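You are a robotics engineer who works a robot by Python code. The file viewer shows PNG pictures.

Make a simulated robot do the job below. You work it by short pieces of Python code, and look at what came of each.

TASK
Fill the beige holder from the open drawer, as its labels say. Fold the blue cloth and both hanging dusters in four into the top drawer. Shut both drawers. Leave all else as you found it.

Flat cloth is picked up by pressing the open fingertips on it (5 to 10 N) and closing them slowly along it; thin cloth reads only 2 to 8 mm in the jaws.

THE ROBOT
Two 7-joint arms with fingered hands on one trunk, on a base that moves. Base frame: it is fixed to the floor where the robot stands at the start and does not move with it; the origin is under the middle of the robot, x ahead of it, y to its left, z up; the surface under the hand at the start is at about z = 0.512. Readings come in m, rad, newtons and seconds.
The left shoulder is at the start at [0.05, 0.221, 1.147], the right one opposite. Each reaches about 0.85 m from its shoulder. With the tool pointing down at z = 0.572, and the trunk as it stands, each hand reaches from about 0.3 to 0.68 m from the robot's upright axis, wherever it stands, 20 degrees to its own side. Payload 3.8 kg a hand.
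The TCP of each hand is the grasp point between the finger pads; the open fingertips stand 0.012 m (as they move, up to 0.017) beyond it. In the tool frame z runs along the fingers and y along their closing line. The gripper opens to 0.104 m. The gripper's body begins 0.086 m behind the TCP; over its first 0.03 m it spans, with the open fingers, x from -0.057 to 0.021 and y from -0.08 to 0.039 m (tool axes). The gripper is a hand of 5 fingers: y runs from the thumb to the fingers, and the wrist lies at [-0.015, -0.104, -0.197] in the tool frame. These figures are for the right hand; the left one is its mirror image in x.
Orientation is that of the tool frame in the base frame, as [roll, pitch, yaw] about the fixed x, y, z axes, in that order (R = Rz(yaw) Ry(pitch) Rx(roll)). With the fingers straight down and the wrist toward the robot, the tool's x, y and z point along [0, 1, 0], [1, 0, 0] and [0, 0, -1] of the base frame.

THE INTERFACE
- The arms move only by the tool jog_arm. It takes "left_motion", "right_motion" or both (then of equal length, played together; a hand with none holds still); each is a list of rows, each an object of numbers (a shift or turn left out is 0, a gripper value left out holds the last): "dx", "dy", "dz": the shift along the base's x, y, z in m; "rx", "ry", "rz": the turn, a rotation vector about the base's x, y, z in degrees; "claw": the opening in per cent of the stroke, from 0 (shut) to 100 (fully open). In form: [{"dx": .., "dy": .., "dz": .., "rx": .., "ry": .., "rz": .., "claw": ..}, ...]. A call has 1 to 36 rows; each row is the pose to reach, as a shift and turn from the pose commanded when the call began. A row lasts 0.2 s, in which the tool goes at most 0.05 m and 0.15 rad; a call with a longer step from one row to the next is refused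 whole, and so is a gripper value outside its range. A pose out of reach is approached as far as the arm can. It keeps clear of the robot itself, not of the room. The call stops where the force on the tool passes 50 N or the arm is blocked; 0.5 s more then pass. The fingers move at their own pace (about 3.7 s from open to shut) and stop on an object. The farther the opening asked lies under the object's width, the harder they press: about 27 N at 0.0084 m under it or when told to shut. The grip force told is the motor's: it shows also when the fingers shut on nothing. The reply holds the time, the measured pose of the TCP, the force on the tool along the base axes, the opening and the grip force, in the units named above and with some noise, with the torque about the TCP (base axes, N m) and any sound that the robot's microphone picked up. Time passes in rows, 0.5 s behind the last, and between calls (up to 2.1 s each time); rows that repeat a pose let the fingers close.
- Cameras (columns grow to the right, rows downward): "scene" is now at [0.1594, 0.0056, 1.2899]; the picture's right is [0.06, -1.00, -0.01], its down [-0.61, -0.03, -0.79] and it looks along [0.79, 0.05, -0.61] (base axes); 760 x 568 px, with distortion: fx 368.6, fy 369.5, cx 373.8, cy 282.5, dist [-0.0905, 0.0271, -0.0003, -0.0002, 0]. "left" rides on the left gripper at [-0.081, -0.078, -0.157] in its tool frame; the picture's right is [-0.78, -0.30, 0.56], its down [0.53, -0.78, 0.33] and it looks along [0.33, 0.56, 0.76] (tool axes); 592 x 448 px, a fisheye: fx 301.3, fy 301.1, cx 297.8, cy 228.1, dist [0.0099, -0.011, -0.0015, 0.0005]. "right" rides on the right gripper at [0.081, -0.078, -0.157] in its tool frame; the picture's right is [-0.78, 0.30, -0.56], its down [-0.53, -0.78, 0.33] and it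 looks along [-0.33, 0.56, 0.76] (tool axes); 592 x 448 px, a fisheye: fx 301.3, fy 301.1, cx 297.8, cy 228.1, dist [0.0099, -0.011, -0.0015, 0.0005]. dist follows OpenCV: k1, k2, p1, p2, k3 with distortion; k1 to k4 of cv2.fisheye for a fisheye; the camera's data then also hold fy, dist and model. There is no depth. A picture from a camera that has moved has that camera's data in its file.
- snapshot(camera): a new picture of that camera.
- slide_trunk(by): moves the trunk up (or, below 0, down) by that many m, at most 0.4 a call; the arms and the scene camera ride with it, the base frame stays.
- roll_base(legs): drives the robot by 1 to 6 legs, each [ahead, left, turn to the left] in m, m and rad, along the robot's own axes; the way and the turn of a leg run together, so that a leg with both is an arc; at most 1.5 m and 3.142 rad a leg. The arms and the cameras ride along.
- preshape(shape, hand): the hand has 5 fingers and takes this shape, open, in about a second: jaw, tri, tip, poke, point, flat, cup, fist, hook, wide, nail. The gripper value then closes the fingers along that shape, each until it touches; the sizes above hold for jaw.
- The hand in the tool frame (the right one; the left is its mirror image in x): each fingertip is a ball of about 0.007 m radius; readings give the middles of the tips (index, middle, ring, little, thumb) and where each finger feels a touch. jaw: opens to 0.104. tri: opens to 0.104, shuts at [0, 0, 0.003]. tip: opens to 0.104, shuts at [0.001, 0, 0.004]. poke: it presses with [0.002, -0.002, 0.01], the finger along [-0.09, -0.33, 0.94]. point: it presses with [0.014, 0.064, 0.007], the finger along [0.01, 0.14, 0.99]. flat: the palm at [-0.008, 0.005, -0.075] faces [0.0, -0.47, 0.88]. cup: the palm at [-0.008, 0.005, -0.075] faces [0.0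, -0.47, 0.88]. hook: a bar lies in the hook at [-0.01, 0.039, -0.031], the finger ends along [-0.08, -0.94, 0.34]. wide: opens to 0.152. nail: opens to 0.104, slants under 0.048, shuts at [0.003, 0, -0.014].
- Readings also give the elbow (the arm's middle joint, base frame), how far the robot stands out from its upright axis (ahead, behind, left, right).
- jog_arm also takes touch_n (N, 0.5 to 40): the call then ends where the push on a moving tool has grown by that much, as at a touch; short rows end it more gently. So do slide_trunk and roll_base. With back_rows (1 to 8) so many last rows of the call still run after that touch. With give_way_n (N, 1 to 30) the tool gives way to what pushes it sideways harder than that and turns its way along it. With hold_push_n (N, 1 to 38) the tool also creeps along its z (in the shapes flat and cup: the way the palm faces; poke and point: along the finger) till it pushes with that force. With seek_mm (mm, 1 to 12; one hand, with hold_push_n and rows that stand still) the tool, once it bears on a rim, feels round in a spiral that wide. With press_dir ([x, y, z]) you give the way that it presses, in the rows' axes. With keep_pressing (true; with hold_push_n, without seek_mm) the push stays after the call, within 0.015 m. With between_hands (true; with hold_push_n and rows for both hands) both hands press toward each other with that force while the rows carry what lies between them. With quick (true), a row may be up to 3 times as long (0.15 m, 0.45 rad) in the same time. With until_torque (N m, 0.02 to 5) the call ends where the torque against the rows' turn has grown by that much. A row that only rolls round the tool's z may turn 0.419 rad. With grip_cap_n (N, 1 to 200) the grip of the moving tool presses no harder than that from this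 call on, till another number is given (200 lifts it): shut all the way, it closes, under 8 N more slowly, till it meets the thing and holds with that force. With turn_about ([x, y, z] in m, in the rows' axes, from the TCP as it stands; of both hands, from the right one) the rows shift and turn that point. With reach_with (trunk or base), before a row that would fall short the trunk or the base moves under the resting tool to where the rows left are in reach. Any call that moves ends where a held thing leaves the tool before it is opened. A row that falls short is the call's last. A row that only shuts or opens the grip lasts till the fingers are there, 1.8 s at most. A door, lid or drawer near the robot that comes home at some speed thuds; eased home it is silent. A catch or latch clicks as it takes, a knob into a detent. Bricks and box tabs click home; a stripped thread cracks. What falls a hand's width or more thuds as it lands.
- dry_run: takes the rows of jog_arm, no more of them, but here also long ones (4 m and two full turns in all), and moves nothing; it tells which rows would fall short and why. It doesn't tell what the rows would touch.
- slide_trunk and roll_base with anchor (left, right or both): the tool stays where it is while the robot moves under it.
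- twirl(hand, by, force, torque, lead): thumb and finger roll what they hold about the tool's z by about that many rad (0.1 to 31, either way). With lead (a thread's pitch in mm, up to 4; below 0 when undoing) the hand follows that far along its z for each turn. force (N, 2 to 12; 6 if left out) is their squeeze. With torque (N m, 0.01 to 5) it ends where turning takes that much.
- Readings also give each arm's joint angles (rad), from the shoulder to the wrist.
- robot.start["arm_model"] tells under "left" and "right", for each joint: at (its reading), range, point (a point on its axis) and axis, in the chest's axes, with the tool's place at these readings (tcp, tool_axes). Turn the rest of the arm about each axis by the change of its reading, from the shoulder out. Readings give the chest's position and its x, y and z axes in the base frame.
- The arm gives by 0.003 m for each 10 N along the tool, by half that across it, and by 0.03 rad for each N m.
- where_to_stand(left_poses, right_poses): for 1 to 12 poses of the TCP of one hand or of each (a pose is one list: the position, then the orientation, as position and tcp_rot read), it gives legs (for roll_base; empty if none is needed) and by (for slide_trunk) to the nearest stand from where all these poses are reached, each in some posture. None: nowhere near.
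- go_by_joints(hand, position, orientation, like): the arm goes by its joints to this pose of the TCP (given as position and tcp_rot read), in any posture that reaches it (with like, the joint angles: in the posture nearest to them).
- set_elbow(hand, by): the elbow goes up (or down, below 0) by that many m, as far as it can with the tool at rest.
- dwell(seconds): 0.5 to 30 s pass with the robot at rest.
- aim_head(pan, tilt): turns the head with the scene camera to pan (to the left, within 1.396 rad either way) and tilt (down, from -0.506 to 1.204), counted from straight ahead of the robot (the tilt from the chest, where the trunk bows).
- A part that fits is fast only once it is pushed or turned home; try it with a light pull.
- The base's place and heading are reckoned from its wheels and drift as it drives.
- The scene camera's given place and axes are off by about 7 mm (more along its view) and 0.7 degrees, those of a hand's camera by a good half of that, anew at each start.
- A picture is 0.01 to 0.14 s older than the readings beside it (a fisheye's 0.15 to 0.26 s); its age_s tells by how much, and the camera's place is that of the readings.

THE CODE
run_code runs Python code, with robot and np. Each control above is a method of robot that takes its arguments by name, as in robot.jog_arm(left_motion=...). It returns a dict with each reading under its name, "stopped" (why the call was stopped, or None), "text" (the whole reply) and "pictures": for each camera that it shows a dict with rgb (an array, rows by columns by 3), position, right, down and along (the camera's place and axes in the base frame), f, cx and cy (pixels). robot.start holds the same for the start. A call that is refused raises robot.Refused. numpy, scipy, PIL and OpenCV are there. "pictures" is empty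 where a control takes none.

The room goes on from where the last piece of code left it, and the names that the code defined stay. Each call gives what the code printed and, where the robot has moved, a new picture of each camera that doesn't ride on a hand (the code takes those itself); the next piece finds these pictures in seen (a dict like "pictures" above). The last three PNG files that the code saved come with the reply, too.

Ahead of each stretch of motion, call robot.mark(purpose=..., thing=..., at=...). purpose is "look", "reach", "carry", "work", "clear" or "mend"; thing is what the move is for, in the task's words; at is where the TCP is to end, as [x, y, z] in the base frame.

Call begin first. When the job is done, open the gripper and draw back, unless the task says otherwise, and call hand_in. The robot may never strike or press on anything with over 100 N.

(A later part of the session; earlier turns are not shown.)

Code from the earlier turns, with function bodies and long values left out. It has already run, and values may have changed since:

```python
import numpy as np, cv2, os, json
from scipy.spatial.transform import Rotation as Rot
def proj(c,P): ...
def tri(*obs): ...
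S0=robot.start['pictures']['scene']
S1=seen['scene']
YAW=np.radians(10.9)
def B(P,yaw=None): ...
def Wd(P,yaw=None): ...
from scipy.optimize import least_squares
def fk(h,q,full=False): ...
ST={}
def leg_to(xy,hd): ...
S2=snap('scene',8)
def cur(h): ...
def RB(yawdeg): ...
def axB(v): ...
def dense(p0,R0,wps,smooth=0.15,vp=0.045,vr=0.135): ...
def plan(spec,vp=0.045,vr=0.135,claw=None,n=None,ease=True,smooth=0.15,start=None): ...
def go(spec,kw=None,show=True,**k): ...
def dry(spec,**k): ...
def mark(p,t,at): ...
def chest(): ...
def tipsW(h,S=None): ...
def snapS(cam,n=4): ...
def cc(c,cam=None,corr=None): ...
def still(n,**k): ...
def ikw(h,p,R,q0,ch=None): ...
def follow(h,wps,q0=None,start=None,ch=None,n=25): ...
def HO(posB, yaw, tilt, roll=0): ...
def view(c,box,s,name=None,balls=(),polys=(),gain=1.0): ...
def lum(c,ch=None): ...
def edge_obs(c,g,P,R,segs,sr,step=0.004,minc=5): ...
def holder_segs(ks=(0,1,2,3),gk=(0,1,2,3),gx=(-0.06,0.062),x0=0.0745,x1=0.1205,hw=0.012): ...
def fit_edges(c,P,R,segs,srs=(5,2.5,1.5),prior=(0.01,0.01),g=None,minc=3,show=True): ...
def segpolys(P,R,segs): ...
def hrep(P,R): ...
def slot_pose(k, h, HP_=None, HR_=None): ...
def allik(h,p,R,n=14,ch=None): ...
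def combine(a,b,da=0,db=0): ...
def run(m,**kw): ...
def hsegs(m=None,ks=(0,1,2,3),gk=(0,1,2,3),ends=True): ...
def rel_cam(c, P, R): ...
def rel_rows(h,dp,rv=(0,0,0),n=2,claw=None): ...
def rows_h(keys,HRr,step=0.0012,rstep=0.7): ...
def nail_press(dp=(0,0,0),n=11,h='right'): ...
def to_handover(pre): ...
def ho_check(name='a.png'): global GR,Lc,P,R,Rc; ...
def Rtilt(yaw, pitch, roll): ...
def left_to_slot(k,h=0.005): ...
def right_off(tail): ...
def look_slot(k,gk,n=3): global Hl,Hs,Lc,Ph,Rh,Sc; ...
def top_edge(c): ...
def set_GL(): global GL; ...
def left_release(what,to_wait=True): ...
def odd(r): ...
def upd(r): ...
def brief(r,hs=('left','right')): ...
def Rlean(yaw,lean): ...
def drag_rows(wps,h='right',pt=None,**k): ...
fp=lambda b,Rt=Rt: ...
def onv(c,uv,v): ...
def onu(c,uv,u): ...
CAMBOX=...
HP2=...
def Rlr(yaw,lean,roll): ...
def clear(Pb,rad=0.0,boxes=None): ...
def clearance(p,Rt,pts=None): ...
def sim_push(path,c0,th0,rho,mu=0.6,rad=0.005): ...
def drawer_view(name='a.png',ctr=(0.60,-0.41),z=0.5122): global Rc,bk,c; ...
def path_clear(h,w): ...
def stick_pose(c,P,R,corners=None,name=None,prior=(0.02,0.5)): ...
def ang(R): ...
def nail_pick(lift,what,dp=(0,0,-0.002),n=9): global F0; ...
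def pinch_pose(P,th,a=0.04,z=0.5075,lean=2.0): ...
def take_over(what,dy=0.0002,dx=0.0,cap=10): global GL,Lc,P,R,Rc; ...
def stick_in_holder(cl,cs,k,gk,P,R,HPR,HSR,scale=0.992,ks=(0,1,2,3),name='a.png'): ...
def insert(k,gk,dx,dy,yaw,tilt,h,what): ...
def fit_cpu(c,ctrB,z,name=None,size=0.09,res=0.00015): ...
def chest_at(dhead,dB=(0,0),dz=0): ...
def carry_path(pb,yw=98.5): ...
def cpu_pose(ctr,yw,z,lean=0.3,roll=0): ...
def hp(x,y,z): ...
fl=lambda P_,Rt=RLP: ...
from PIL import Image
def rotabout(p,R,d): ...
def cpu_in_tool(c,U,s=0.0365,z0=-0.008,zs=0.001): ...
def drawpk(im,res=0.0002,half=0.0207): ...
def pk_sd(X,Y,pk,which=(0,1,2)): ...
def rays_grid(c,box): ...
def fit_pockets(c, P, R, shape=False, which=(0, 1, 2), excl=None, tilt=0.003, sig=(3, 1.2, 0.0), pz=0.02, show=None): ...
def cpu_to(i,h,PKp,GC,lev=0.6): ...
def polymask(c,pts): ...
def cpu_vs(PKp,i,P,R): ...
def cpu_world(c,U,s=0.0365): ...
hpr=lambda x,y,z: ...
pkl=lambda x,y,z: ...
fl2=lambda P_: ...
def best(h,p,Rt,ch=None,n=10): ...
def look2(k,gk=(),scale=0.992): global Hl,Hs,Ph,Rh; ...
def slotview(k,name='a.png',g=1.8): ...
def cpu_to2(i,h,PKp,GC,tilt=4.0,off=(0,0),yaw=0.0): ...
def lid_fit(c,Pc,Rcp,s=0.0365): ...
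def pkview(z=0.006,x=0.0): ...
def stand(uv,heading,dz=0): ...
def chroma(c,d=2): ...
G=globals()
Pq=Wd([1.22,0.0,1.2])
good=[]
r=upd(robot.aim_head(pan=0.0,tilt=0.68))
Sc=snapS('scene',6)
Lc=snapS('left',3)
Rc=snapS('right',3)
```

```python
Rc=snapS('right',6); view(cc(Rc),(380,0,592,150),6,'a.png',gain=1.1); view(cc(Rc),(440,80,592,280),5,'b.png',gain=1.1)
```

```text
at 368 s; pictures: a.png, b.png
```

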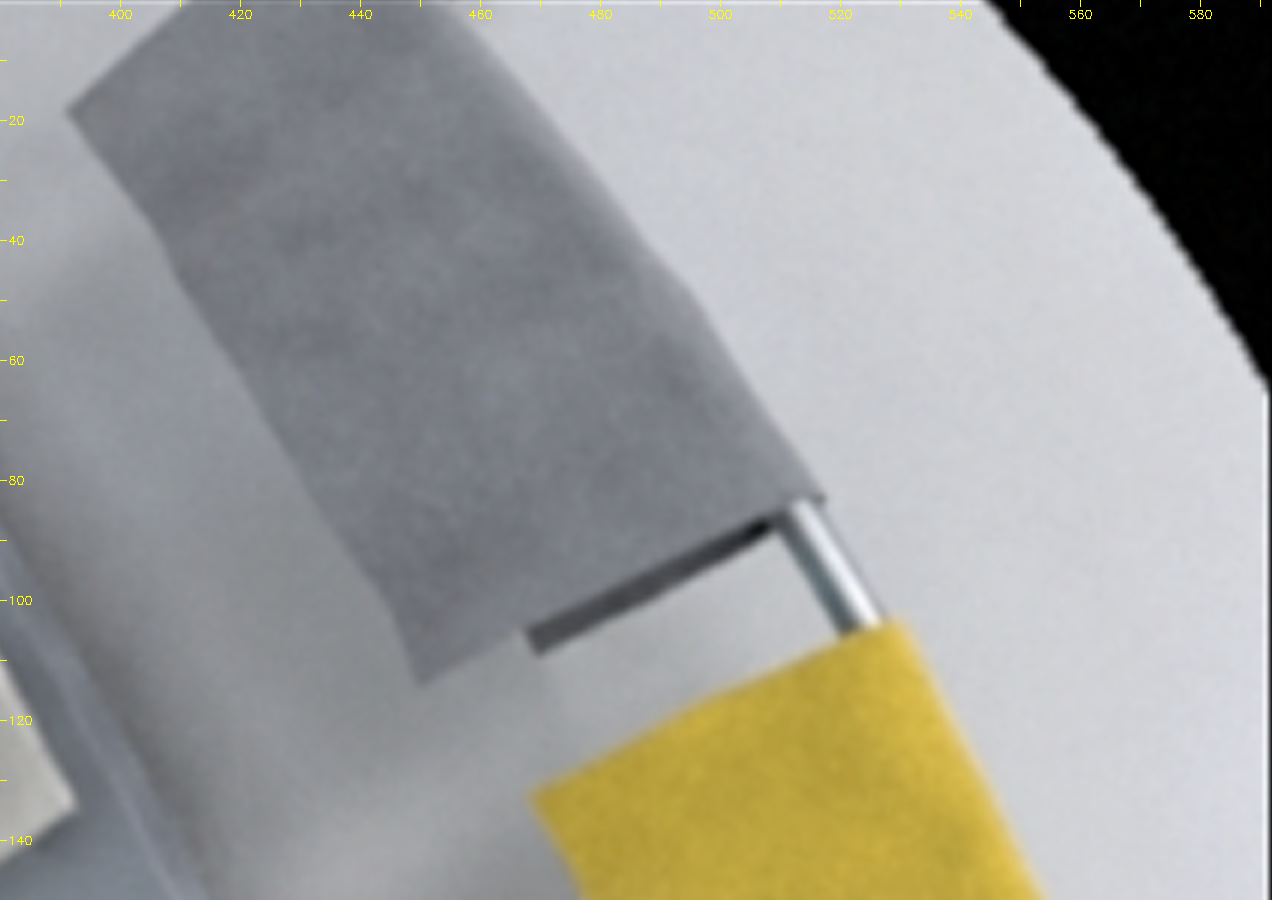

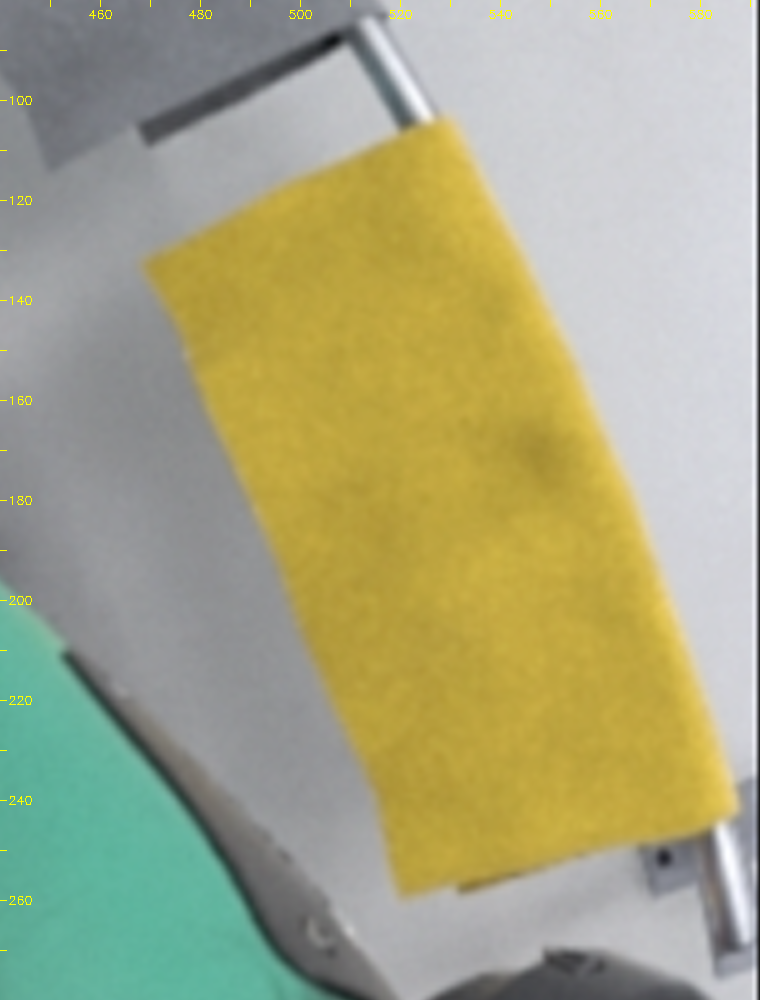

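```python
for nm,a0,a1 in [('gTR',(517.3,82.6),(371.7,76.7)),('gBL',(391,18.2),(248.3,148.8)),('gBR',(450,114),(366.4,153.5)),('gBRb',(469.7,109.2),(368.8,132.8)),('yTL',(530.8,103.5),(394,76.7)),('yTR',(587.4,241.5),(527,78.5)),('yBL',(468.3,132.6),(387.6,146.5)),('yBR',(520,259.8),(505.7,150.3)),('yBRb',(531.8,258.6),(510.3,138)),('rail g',(511.8,85),(371.2,83.4)),('rail y',(523.8,104.8),(393.5,83.4)),('rail yR',(582.5,244.8),(526.8,85.8))]:
    Pt,e=tri((cc(Rc),a0),(cc(Sc),a1)); print(nm,B(Pt).round(4),e)
for uv in ((237,84.8),(371.2,83.4),(393.5,83.4),(526.8,85.8)): print(onu(cc(Sc),uv,1.19).round(4))
print('rail dia px',8.7,8.7/368*0.69)
```

```text
gTR [1.2495 0.0932 1.2627] [0.0019, 0.0019]
gBL [1.2405 0.3507 1.1303] [0.0018, 0.0018]
gBR [1.2327 0.1054 1.12  ] [0.0008, 0.0008]
gBRb [1.2622 0.1002 1.153 ] [0.0013, 0.0013]
yTL [1.2486 0.0509 1.2636] [0.0028, 0.0028]
yTR [ 1.2579 -0.2051  1.2625] [0.0036, 0.0036]
yBL [1.2472 0.0612 1.1298] [0.0014, 0.0014]
yBR [ 1.2597 -0.1937  1.1205] [0.0029, 0.0029]
yBRb [ 1.2751 -0.2036  1.1416] [0.0029, 0.0029]
rail g [1.2485 0.0943 1.2511] [0.0017, 0.0017]
rail y [1.2441 0.053  1.2517] [0.0011, 0.0011]
rail yR [ 1.25   -0.2049  1.2512] [0.0036, 0.0036]
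[1.19   0.3305 1.2632]
[1.19   0.0949 1.2623]
[1.19   0.0562 1.2624]
[ 1.19   -0.1784  1.2629]
rail dia px 8.7 0.016312499999999997
at 368 s; pictures: none, as the robot has not moved
```

```python
def Rg(h,lean,yaw=9,toe=7):
    s=1 if h=='right' else -1
    return RB(s*yaw)*Rot.from_euler('x',np.radians(-lean))*Rot.from_euler('y',np.radians(s*toe))
for h in ('right','left'): print(h,np.round([B(Rg(h,60).apply(e)) for e in np.eye(3)],2))
def camgap(pl,Rl,pr,Rr):
    M=np.array([-1,1,1]); ex=lambda C:np.vstack([C]+[(C[i]+C[j])/2 for i in range(8) for j in range(i)])
    A=np.vstack([pl+Rl.apply(ex(CAMBOX)*M),pl+Rl.apply(HP2*M)]); Bq=np.vstack([pr+Rr.apply(ex(CAMBOX)),pr+Rr.apply(HP2)]); return round(float(np.linalg.norm(A[:,None]-Bq,axis=2).min()),3)
def both_gap(wl,wr,n=20):
    PL,RL,_=dense(*cur('left'),wl); PR,RR,_=dense(*cur('right'),wr); return min(camgap(PL[i],RL[int(i)],PR[i],RR[int(i)]) for i in np.linspace(0,399,n).astype(int))
UR,ZR=1.18,1.263
gl,gr=Wd([UR,0.308,ZR]),Wd([UR,0.115,ZR]); RL_,RR_=Rg('left',60),Rg('right',60)
wl=[(gl-0.10*RL_.apply([0,0,1]),RL_)]; wr=[(gr-0.10*RR_.apply([0,0,1]),RR_)]
print(camgap(gl,RL_,gr,RR_),camgap(gl,Rg('left',15),gr,Rg('right',15)),both_gap(wl,wr))
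for h,w,g,Rq in (('left',wl,gl,RL_),('right',wr,gr,RR_)):
    q,e,mm,ze,pts=follow(h,w+[(g,Rq)]); print(h,q.round(2),e,mm,pts[3])
    q,e,mm,ze,pts=follow(h,[(Wd([0.92,B(g)[1]-0.1,1.2]),Rg(h,30)),(Wd([0.90,B(g)[1]-0.18,0.93]),Rg(h,15)),(Wd([0.78,B(g)[1]-0.18,0.84]),Rg(h,10))],q,(g,Rq)); print(h,q.round(2),e,mm,pts[3])
dry({'left':wl,'right':wr})
```

```text
right [[-0.26  0.96  0.06]
 [ 0.49  0.08  0.87]
 [ 0.83  0.25 -0.5 ]]
left [[ 0.26  0.96 -0.06]
 [ 0.49 -0.08  0.87]
 [ 0.83 -0.25 -0.5 ]]
0.078 0.055 0.129
left [ 1.27  0.58 -0.91  1.03  0.72 -0.12  0.41] 0.00013204583516011212 0.33242964490026194 [0.6529 0.4502 1.2061]
left [ 0.3   0.67 -1.04  2.03 -0.11 -1.02  1.15] 0.00011536117755924467 0.3371655010236627 [0.4829 0.4696 1.0403]
right [-1.1   2.52  1.07  1.57 -0.2  -0.56  2.22] 0.13614677991132473 0.04999999999999982 [ 0.6413 -0.2824  1.3663]
right [-1.1   2.52  0.22  2.21 -0.24 -0.77  2.6 ] 0.13614677991132484 0.04999999999999982 [ 0.6371 -0.2983  1.3481]
11 rows: right hand would fall short: row 10, 11 (row 10: joint 1, 2 at its end (1 is at the shoulder); short by 0.034 m and 0.087 rad; another posture of the arm reaches the last pose; with reach_with the robot looks for a place from which the rows are in reach)
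left fingertips at the last pose, as now bent (base frame): [[1.025, 0.525, 1.323], [1.026, 0.542, 1.322], [0.966, 0.565, 1.332], [0.96, 0.577, 1.334], [1.01, 0.534, 1.298]]
right fingertips at the last pose, as now bent (base frame): [[1.062, 0.295, 1.344], [1.026, 0.267, 1.332], [1.025, 0.249, 1.333], [1.025, 0.236, 1.334], [1.035, 0.285, 1.295]]
at 368 s; pictures: scene
```

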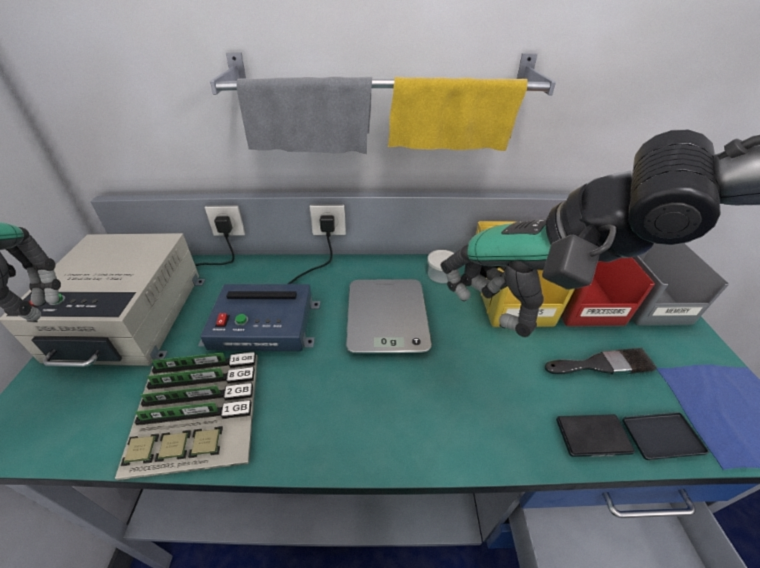

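```python
def jpath(h,q1,n=11):
    q0=np.array(ST[h+'_joint angles']); cp,cR=chest(); o=[]
    for f in np.linspace(0,1,n):
        res=fk(h,q0+(q1-q0)*f,True); o.append(np.r_[B(cp+cR@res[0]),B(cp+cR@res[2][3])])
    return np.array(o).round(2)
for q0 in ([1.2,0.7,-0.9,1.3,0.7,-0.2,0.4],[1.0,0.9,-0.6,1.3,1.2,-0.3,-0.4],[0.8,1.2,-0.3,1.3,1.5,-0.4,-0.6]):
    q,e,pts=ikw('right',*wr[0],np.array(q0)); print(q.round(2),e,pts[3])
    q2,e,mm,ze,pts=follow('right',[(gr,RR_),(Wd([0.92,0.015,1.2]),Rg('right',30)),(Wd([0.90,-0.065,0.93]),Rg('right',15)),(Wd([0.78,-0.065,0.84]),Rg('right',10))],q,wr[0]); print('   ->',q2.round(2),e,mm,ze)
qR,e,pts=ikw('right',*wr[0],np.array([1.0,0.9,-0.6,1.3,1.2,-0.3,-0.4])); print(jpath('right',qR))
```

```text
[ 1.03  0.1  -0.55  1.45 -0.09 -0.67  0.64] 6.586473489847593e-06 [ 0.6653 -0.145   1.1354]
   -> [-0.2   0.69 -0.41  2.11  0.13 -0.8   0.66] 0.00016420366941287734 0.3436389823574806 1.0357991555584833
[ 0.97 -0.01 -0.42  1.45 -0.09 -0.66  0.46] 0.0001699613221750024 [ 0.6578 -0.1173  1.1225]
   -> [-0.29  0.46 -0.25  2.11  0.18 -0.84  0.37] 0.00016996132217500832 0.29169096501585545 1.0047155987738285
[ 1.02  0.08 -0.53  1.45 -0.09 -0.67  0.61] 5.978871307732255e-05 [ 0.6642 -0.1409  1.1331]
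   -> [-0.22  0.65 -0.39  2.11  0.14 -0.81  0.62] 0.00016289916236179216 0.3436394826706879 1.0303469701270427
[[ 0.79 -0.04  1.1   0.53 -0.36  1.42]
 [ 0.86 -0.11  1.15  0.48 -0.39  1.39]
 [ 0.9  -0.19  1.19  0.45 -0.42  1.33]
 [ 0.93 -0.26  1.21  0.44 -0.43  1.27]
 [ 0.95 -0.3   1.21  0.44 -0.42  1.21]
 [ 0.98 -0.32  1.19  0.46 -0.4   1.15]
 [ 1.01 -0.29  1.17  0.5  -0.36  1.11]
 [ 1.05 -0.24  1.17  0.54 -0.31  1.08]
 [ 1.09 -0.15  1.19  0.59 -0.25  1.08]
 [ 1.11 -0.03  1.24  0.63 -0.19  1.09]
 [ 1.1   0.09  1.31  0.66 -0.12  1.12]]
at 368 s; pictures: none, as the robot has not moved
```

```python
mark("reach","hanging grey duster",gr)
r=upd(robot.preshape(shape='tri',hand='right'))
pre=gr-0.125*RR_.apply([0,0,1])
qL,e,pts=ikw('right',pre,RR_,np.array([1.15,0.7,-1.1,1.5,0.4,-0.6,0.7])); print(qL.round(2),pts[3])
try:
    r=upd(robot.go_by_joints(hand='right',position=[float(v) for v in pre],orientation=[float(v) for v in RR_.as_euler('xyz')],like=[float(v) for v in qL])); brief(r)
except robot.Refused as ex: print('refused',ex)
```

```text
[ 1.22  0.37 -0.89  1.55 -0.05 -0.76  1.04] [ 0.6744 -0.2156  1.1861]
t 373.3 stopped: None
  left B [0.7965 0.4901 1.1198] F [0.0, 0.3, 0.2]  w 0.0155 gf 0.1 elb [0.38 0.6  1.33] q [ 0.8   1.82 -0.71  2.18  1.34 -1.02  0.74] touch None
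  right B [1.076  0.0835 1.3245] F [0.7, 0.6, -0.6]  w 0.0967 gf 0.0 elb [ 0.67 -0.26  1.32] q [ 1.8   0.53 -1.66  1.56  0.01 -0.77  1.74] touch None
at 373 s; pictures: scene
```

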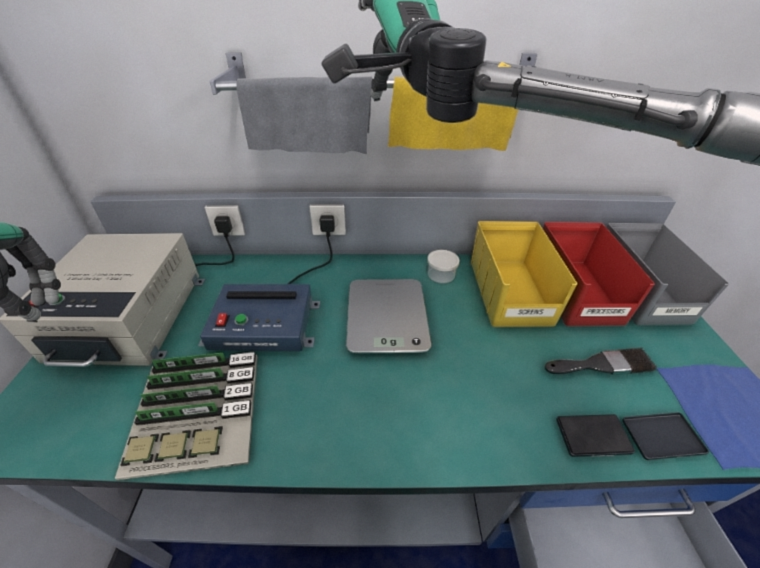

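```python
Rc0=snapS('right',4)
wl=[(gl-0.085*RL_.apply([0,0,1]),RL_)]; wr=[(gr-0.085*RR_.apply([0,0,1]),RR_)]
m=plan({'left':wl,'right':wr},claw={'left':44,'right':44}); d=robot.dry_run(**m); print(d['text'][:80],both_gap(wl,wr))
if 'every row' in d['text']:
    r=run(m); Lc=snapS('left',5); Rc=snapS('right',5)
    Image.fromarray(np.uint8(Lc['rgb'])).resize((1184,896),Image.LANCZOS).save('l.png'); Image.fromarray(np.uint8(Rc['rgb'])).resize((1184,896),Image.LANCZOS).save('r.png'); Image.fromarray(np.uint8(Rc0['rgb'])).resize((1184,896),Image.LANCZOS).save('r0.png')
```

```text
every row is in reach
left fingertips at the last pose, as now bent (base frame) 0.121
t 380.1 stopped: None
  left B [1.1101 0.329  1.305 ] F [0.5, 0.0, -0.5]  w 0.0459 gf 0.1 elb [0.61 0.5  1.19] q [ 1.1   0.77 -0.69  1.45  0.62 -0.34  0.52] touch None
  right B [1.1098 0.0931 1.3057] F [0.7, 0.9, -0.3]  w 0.0454 gf 0.1 elb [ 0.68 -0.23  1.31] q [ 1.74  0.43 -1.66  1.38 -0.08 -0.7   1.8 ] touch None
at 380 s; pictures: scene, l.png, r.png, r0.png
```

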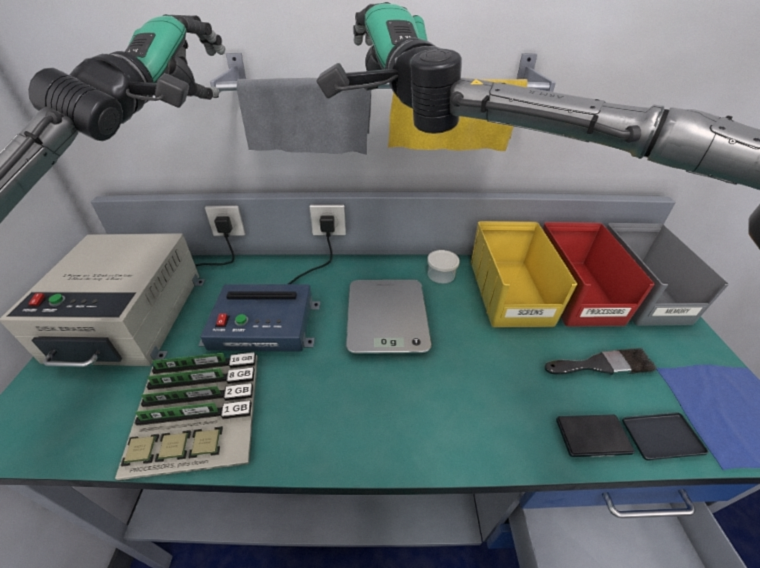

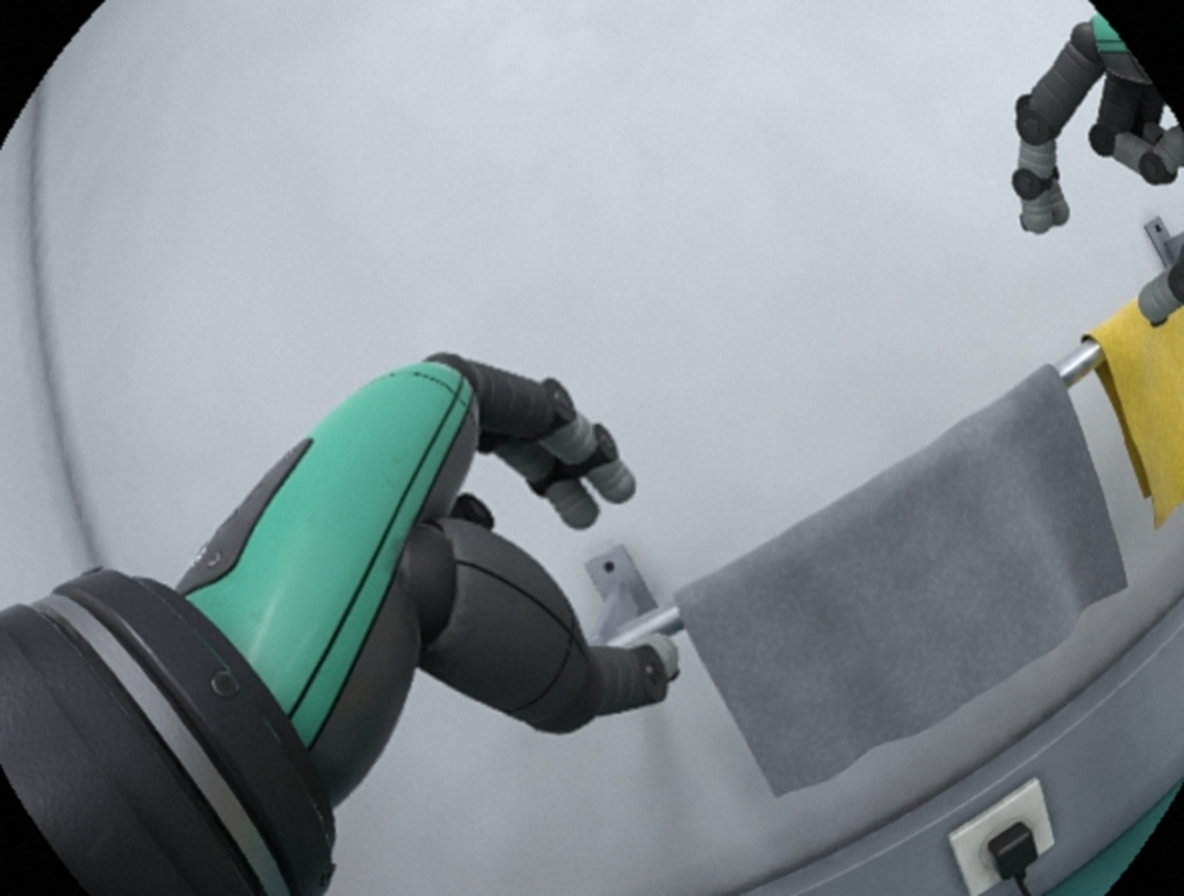

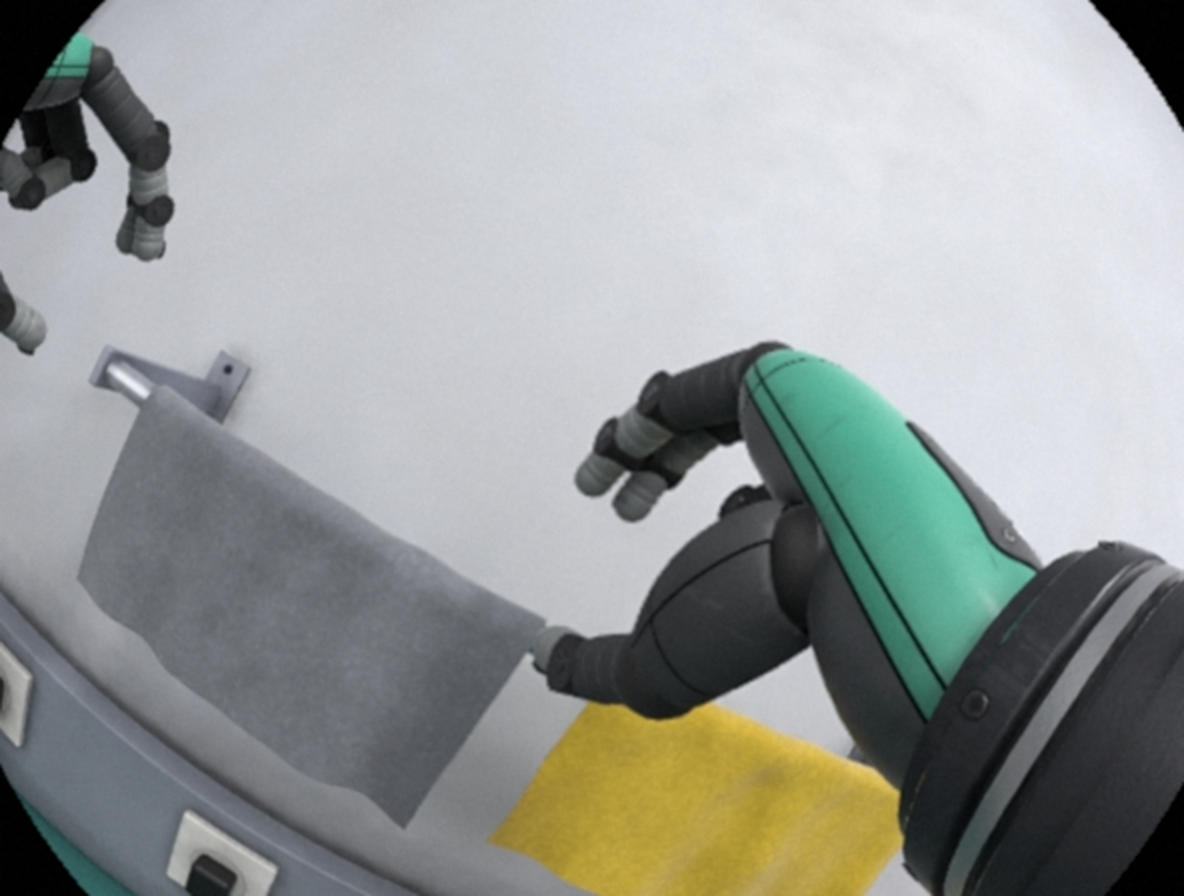

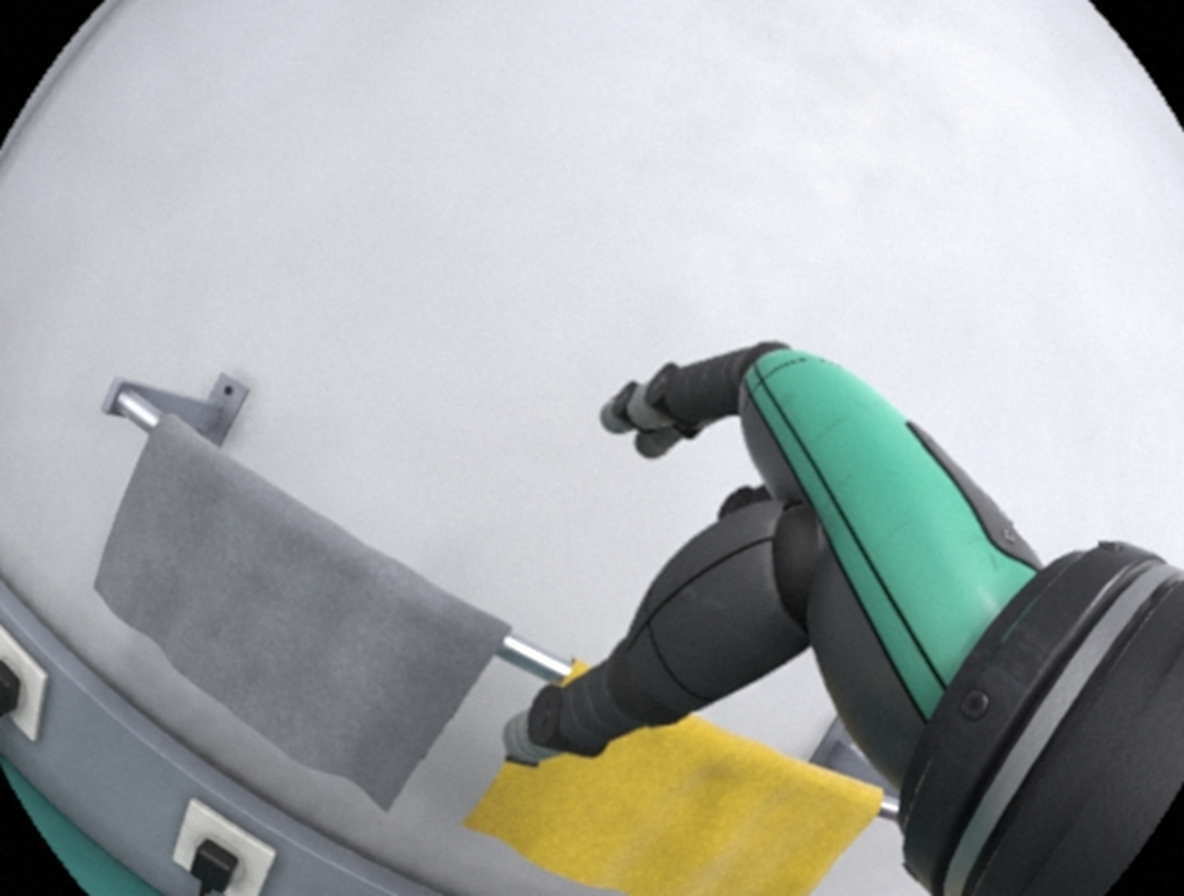

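```python
L_,R_,R0_=cc(Lc),cc(Rc),cc(Rc0)
h2=lambda a:np.array(a)/2-0.25
for nm,l,r_,r0 in [('gTL',(675,592),(161,385),(168,412)),('gTR',(1050,364),(545,620),(511,625)),('gBL',(777,797),(78,578),(94,587)),('gBR',(1127,586),(405,828),(388,812)),('yBL',(1157,530),(490,840),(466,824)),('scrL',(609,567),(228,369),(228,390))]:
    Pt,e=tri((L_,h2(l)),(R_,h2(r_))); P2,e2=tri((L_,h2(l)),(R0_,h2(r0))); print(nm,B(Pt).round(4),e,B(P2).round(4),e2)
Pt,e=tri((L_,h2((1057,380))),(R0_,h2((503,646)))); print('rail at gTR',B(Pt),e)
Pt,e=tri((L_,h2((680,616))),(R_,h2((146,396)))); print('rail at gTL',B(Pt),e)
Pt,e=tri((L_,h2((1096,350))),(R0_,h2((568,676)))); print('rail at yTL',B(Pt),e)
print(ST['left_fingertips'],ST['right_fingertips'])
```

```text
gTL [1.2089 0.3236 1.2681] [0.0059, 0.0059] [1.2067 0.323  1.269 ] [0.0053, 0.0053]
gTR [1.2047 0.0842 1.2675] [0.0043, 0.0043] [1.2031 0.085  1.2682] [0.0039, 0.0039]
gBL [1.2127 0.3298 1.1378] [0.0047, 0.0047] [1.2124 0.3298 1.1378] [0.0049, 0.0049]
gBR [1.1974 0.0946 1.1313] [0.0041, 0.0041] [1.1973 0.0946 1.1311] [0.0043, 0.0043]
yBL [1.205  0.0513 1.1418] [0.0034, 0.0034] [1.2063 0.0502 1.1411] [0.0034, 0.0034]
scrL [1.3466 0.3675 1.2821] [0.0062, 0.0062] [1.3418 0.3661 1.2825] [0.0063, 0.0063]
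rail at gTR [1.2054 0.0833 1.2566] [0.0054, 0.0054]
rail at gTL [1.2048 0.3269 1.2581] [0.005, 0.005]
rail at yTL [1.2064 0.0438 1.2571] [0.0046, 0.0046]
[[-0.009, 0.0298, 0.0041], [0.0082, 0.0301, 0.004], [0.025, -0.0073, -0.0556], [0.037, -0.0087, -0.0623], [0.0012, -0.0308, 0.0032]] [[0.0087, 0.0305, 0.0052], [-0.0094, 0.0305, 0.0043], [-0.0256, -0.0066, -0.0548], [-0.036, -0.0075, -0.0623], [-0.0001, -0.0315, 0.0027]]
at 380 s; pictures: none, as the robot has not moved
```

```python
for nm,c_,uvs in (('L',L_,[(680,616),(1057,380),(1096,350),(675,592),(1050,364)]),('R0',R0_,[(154,423),(503,646),(568,676),(511,625)]),('R',R_,[(146,396),(545,620)])):
    print(nm,[onu(c_,h2(uv),1.205).round(4) for uv in uvs])
T=np.vstack([tipsW('left')[[0,1,4]],tipsW('right')[[0,1,4]]])
a=view(L_,(270,60,592,370),3,None,T,gain=1.2); b=view(R_,(0,60,350,370),3,None,T,gain=1.2); Image.fromarray(np.hstack([a,b])).save('a.png')
```

```text
L [array([1.205 , 0.3269, 1.2631]), array([1.205 , 0.0851, 1.2622]), array([1.205 , 0.0465, 1.2621]), array([1.205 , 0.3234, 1.2747]), array([1.205 , 0.0846, 1.2718])]
R0 [array([1.205 , 0.3281, 1.2533]), array([1.205 , 0.0827, 1.2512]), array([1.205 , 0.0434, 1.2527]), array([1.205 , 0.0845, 1.2638])]
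R [array([1.205 , 0.3276, 1.253 ]), array([1.205 , 0.0839, 1.263 ])]
at 380 s; pictures: none, as the robot has not moved
```

```python
print(a.shape,b.shape); Image.fromarray(a).save('l.png'); Image.fromarray(b).save('r.png')
```

```text
(930, 966, 3) (930, 1050, 3)
at 380 s; pictures: l.png, r.png
```

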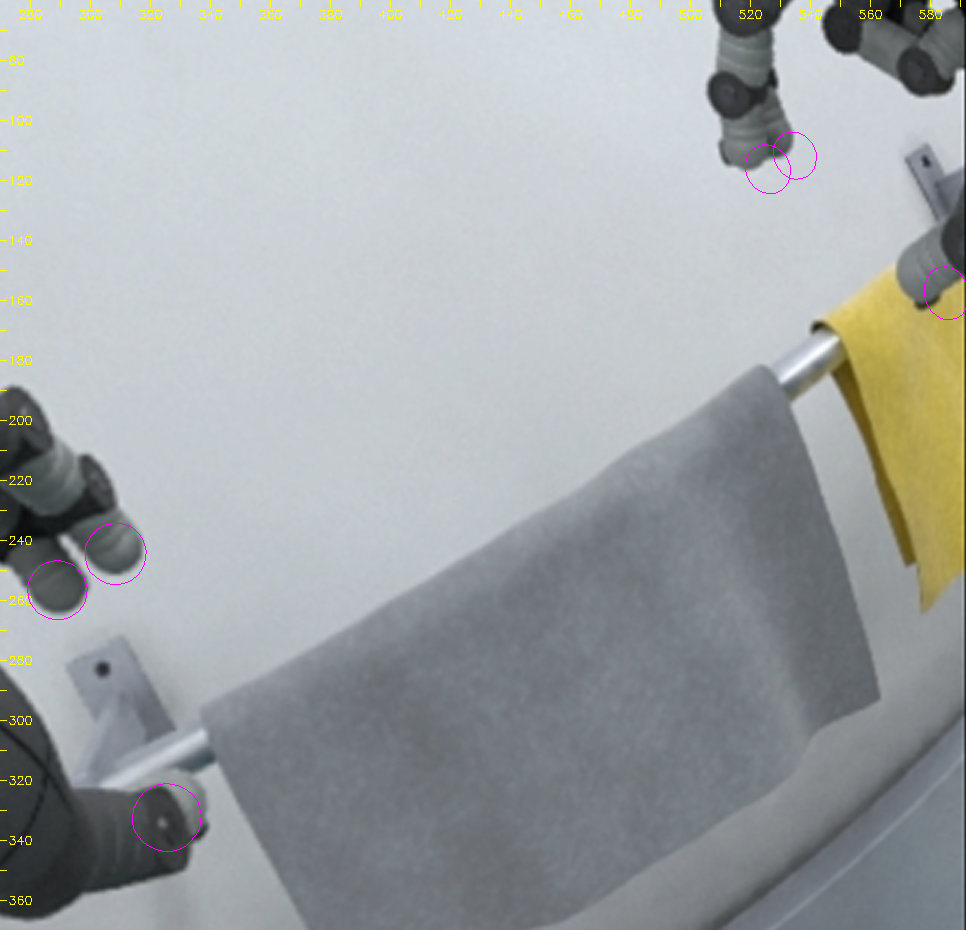

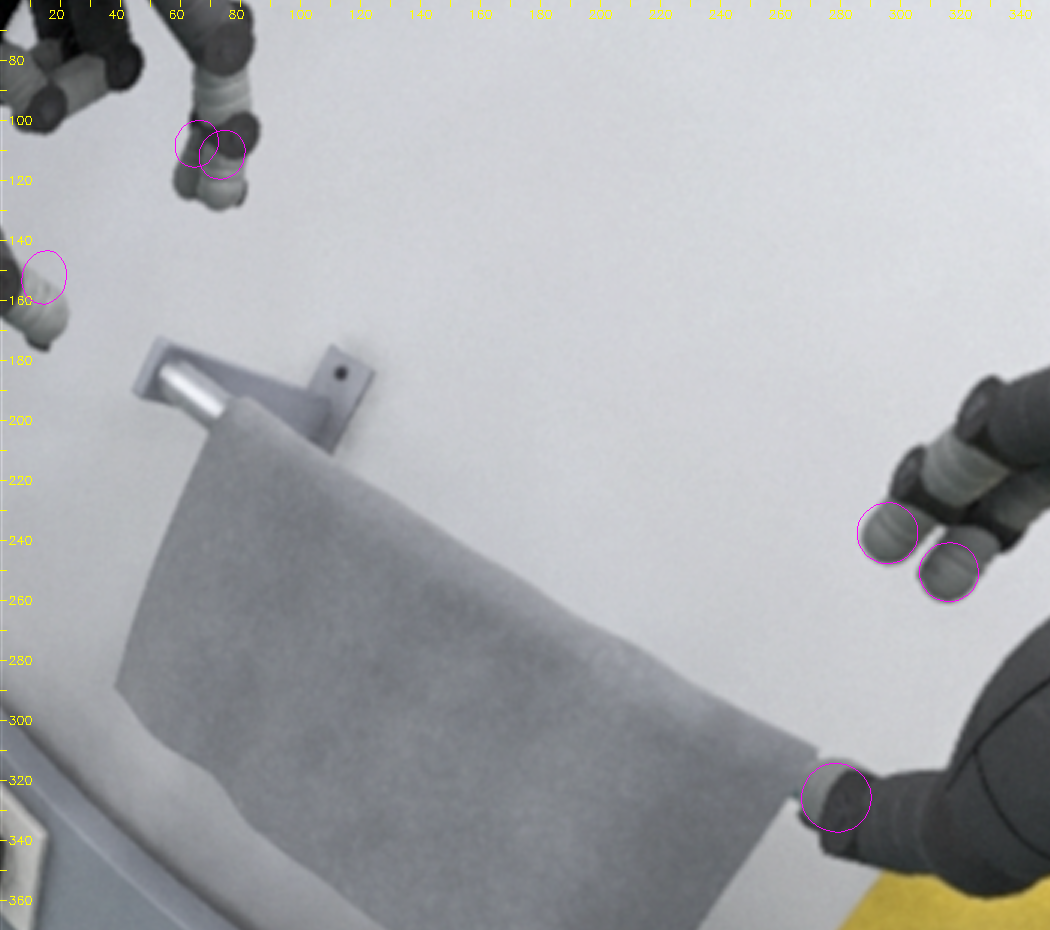

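```python
tl,tr=tipsW('left'),tipsW('right')
def shifted(c,t): d=dict(c); d['position']=c['position']+t; return d
f=lambda t:np.r_[proj(L_,tr[0]+t)-[517.5,108],proj(L_,tr[4]+t)-[577,151],proj(shifted(R_,t),tl[0])-[74,122],proj(shifted(R_,t),tl[4])-[14.5,166]]
s_=least_squares(f,np.zeros(3),x_scale=0.001); TRL=s_.x; print(B(TRL),s_.fun.round(1))
for nm,l,c_,r_ in [('gTL',(675,592),R_,(161,385)),('gTR',(1050,364),R_,(545,620)),('gBL',(777,797),R_,(78,578)),('gBR',(1127,586),R_,(405,828)),('railR',(1057,380),R0_,(503,646)),('railL',(680,616),R_,(146,396)),('scrL',(609,567),R_,(228,369))]:
    Pt,e=tri((L_,h2(l)),(shifted(c_,TRL),h2(r_))); print(nm,'left frame',B(Pt).round(4),'right frame',B(Pt-TRL).round(4),e)
print('parallax right',B(tri((R_,h2((545,620))),(R0_,h2((511,625))))[0]))
```

```text
[-0.0009  0.0062  0.0086] [-0.6  1.7  1.3 -0.4 -0.7  1.4 -0.2 -0.3]
gTL left frame [1.1972 0.3227 1.2745] right frame [1.1981 0.3165 1.2658] [0.0016, 0.0016]
gTR left frame [1.1961 0.0913 1.2733] right frame [1.197  0.0851 1.2647] [0.0001, 0.0001]
gBL left frame [1.1992 0.3283 1.1503] right frame [1.2001 0.3222 1.1416] [0.0012, 0.0012]
gBR left frame [1.1904 0.1012 1.1401] right frame [1.1913 0.095  1.1315] [0.0008, 0.0008]
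railR left frame [1.1986 0.0896 1.2625] right frame [1.1995 0.0834 1.2538] [0.0011, 0.0011]
railL left frame [1.1929 0.3257 1.265 ] right frame [1.1938 0.3196 1.2563] [0.0008, 0.0008]
scrL left frame [1.3305 0.365  1.2879] right frame [1.3313 0.3588 1.2792] [0.0019, 0.0019]
parallax right [1.2066 0.084  1.2631]
at 380 s; pictures: none, as the robot has not moved
```

```python
railL,railR=Wd([1.197,0.304,1.264]),Wd([1.198,0.105,1.2535])
gl=railL-0.003*RL_.apply([0,0,1]); gr=railR-0.003*RR_.apply([0,0,1])
wl=[(gl-0.035*RL_.apply([0,0,1]),RL_),(gl,RL_)]; wr=[(gr-0.035*RR_.apply([0,0,1]),RR_),(gr,RR_)]
mark("reach","hanging grey duster",gr)
r=go({'left':wl,'right':wr},vp=0.022)
Lc=snapS('left',5); Rc=snapS('right',5); L_,R_=cc(Lc),cc(Rc)
axl=np.array([Wd([1.197,v,1.264]) for v in (0.37,0.0)]); axr=np.array([Wd([1.198,v,1.2535]) for v in (0.37,0.0)])
ln=lambda A:np.linspace(A[0],A[1],30)
view(L_,(200,140,480,400),3.5,'l.png',tipsW('left')[[0,1,4]],[ln(axl)],gain=1.2); view(R_,(110,140,390,400),3.5,'r.png',tipsW('right')[[0,1,4]],[ln(axr)],gain=1.2)
```

```text
t 381.9 stopped: None
  left B [1.1937 0.3056 1.2661] F [-0.3, -0.1, -0.5]  w 0.0459 gf 0.1 elb [0.66 0.44 1.22] q [ 1.36  0.55 -1.04  0.92  0.84 -0.06  0.37] touch None
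  right B [1.1949 0.1043 1.2552] F [0.5, 0.7, -0.5]  w 0.0455 gf 0.1 elb [ 0.7  -0.14  1.27] q [ 1.58  0.11 -1.56  0.73 -0.4  -0.39  1.98] touch None
at 382 s; pictures: scene, l.png, r.png
```

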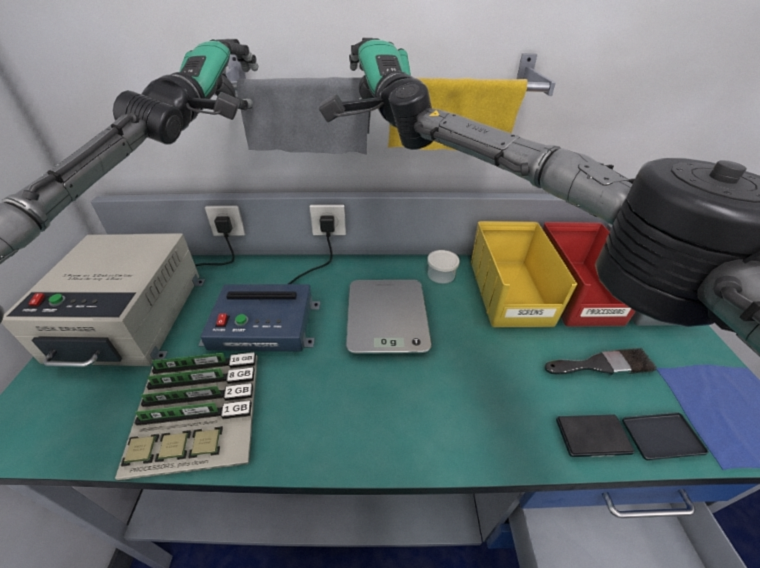

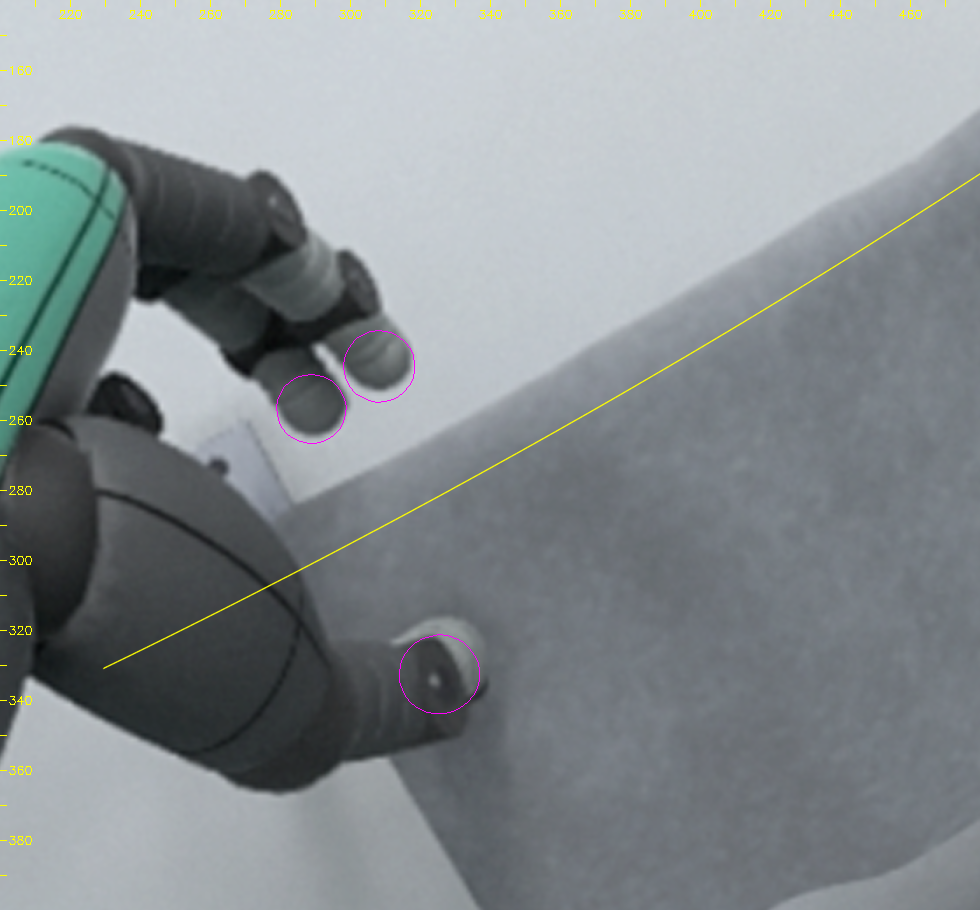

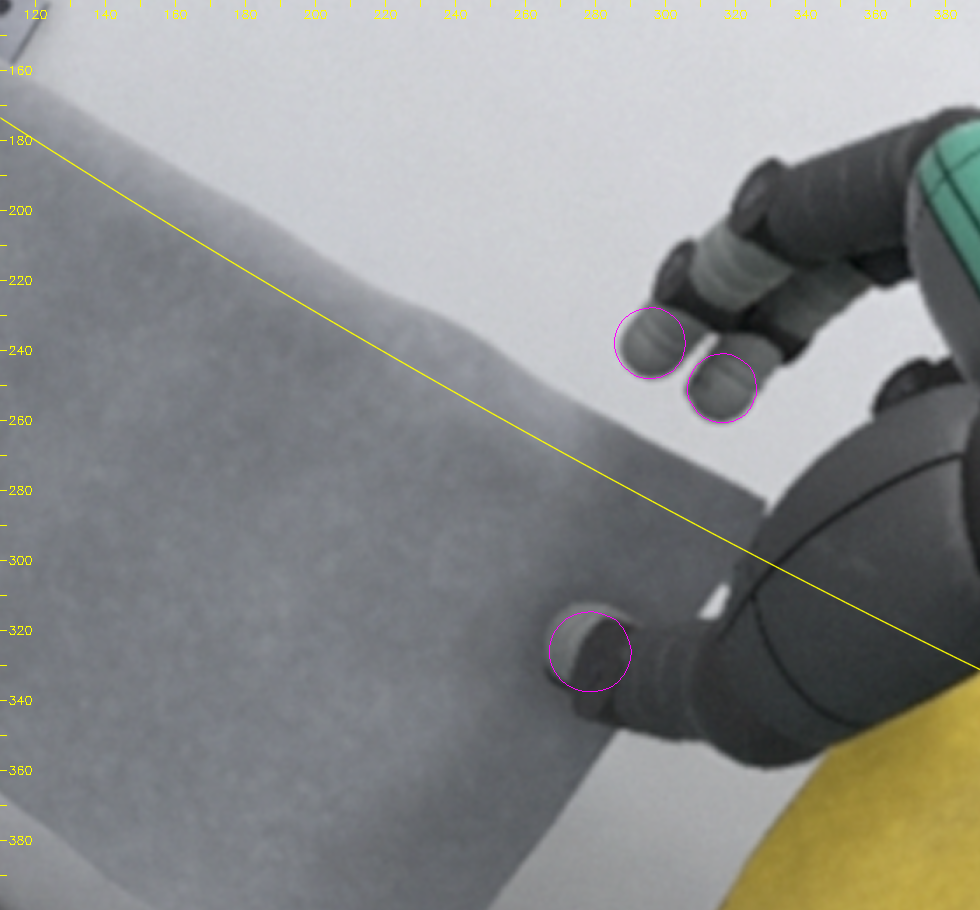

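```python
r=run({'left_motion':still(3,claw=0),'right_motion':still(3,claw=0)},grip_cap_n=5); print(r['left_fingertips'],r['right_fingertips'])
def handviews(g=1.2,s=4):
    global Lc,Rc
    Lc=snapS('left',4); Rc=snapS('right',4)
    a=view(cc(Lc),(220,190,430,400),s,None,gain=g); b=view(cc(Rc),(170,190,380,400),s,None,gain=g); Image.fromarray(np.hstack([a,b])).save('h.png')
handviews()
```

```text
t 385.2 stopped: None
  left B [1.1903 0.3045 1.2685] F [-3.4, -0.8, 1.9] [-1.31, -0.38, 1.22] w 0.0 gf 4.9 elb [0.66 0.44 1.22] q [ 1.36  0.55 -1.03  0.92  0.84 -0.06  0.37] touch None
  right B [1.1907 0.1054 1.2601] F [-3.2, -0.1, 4.8] [-0.84, 0.37, 2.81] w 0.0042 gf 5.1 elb [ 0.7  -0.14  1.27] q [ 1.58  0.12 -1.55  0.74 -0.4  -0.39  1.98] touch None
[[-0.0084, 0.0021, 0.0044], [0.0089, 0.0115, 0.0039], [0.0248, -0.0073, -0.0626], [0.0365, -0.0074, -0.0681], [0.0015, -0.004, 0.0035]] [[0.0092, 0.0069, 0.0039], [-0.0076, 0.0124, 0.0047], [-0.0256, -0.0053, -0.0641], [-0.0368, -0.0062, -0.0691], [0.0011, -0.0083, 0.0024]]
at 386 s; pictures: scene, h.png
```

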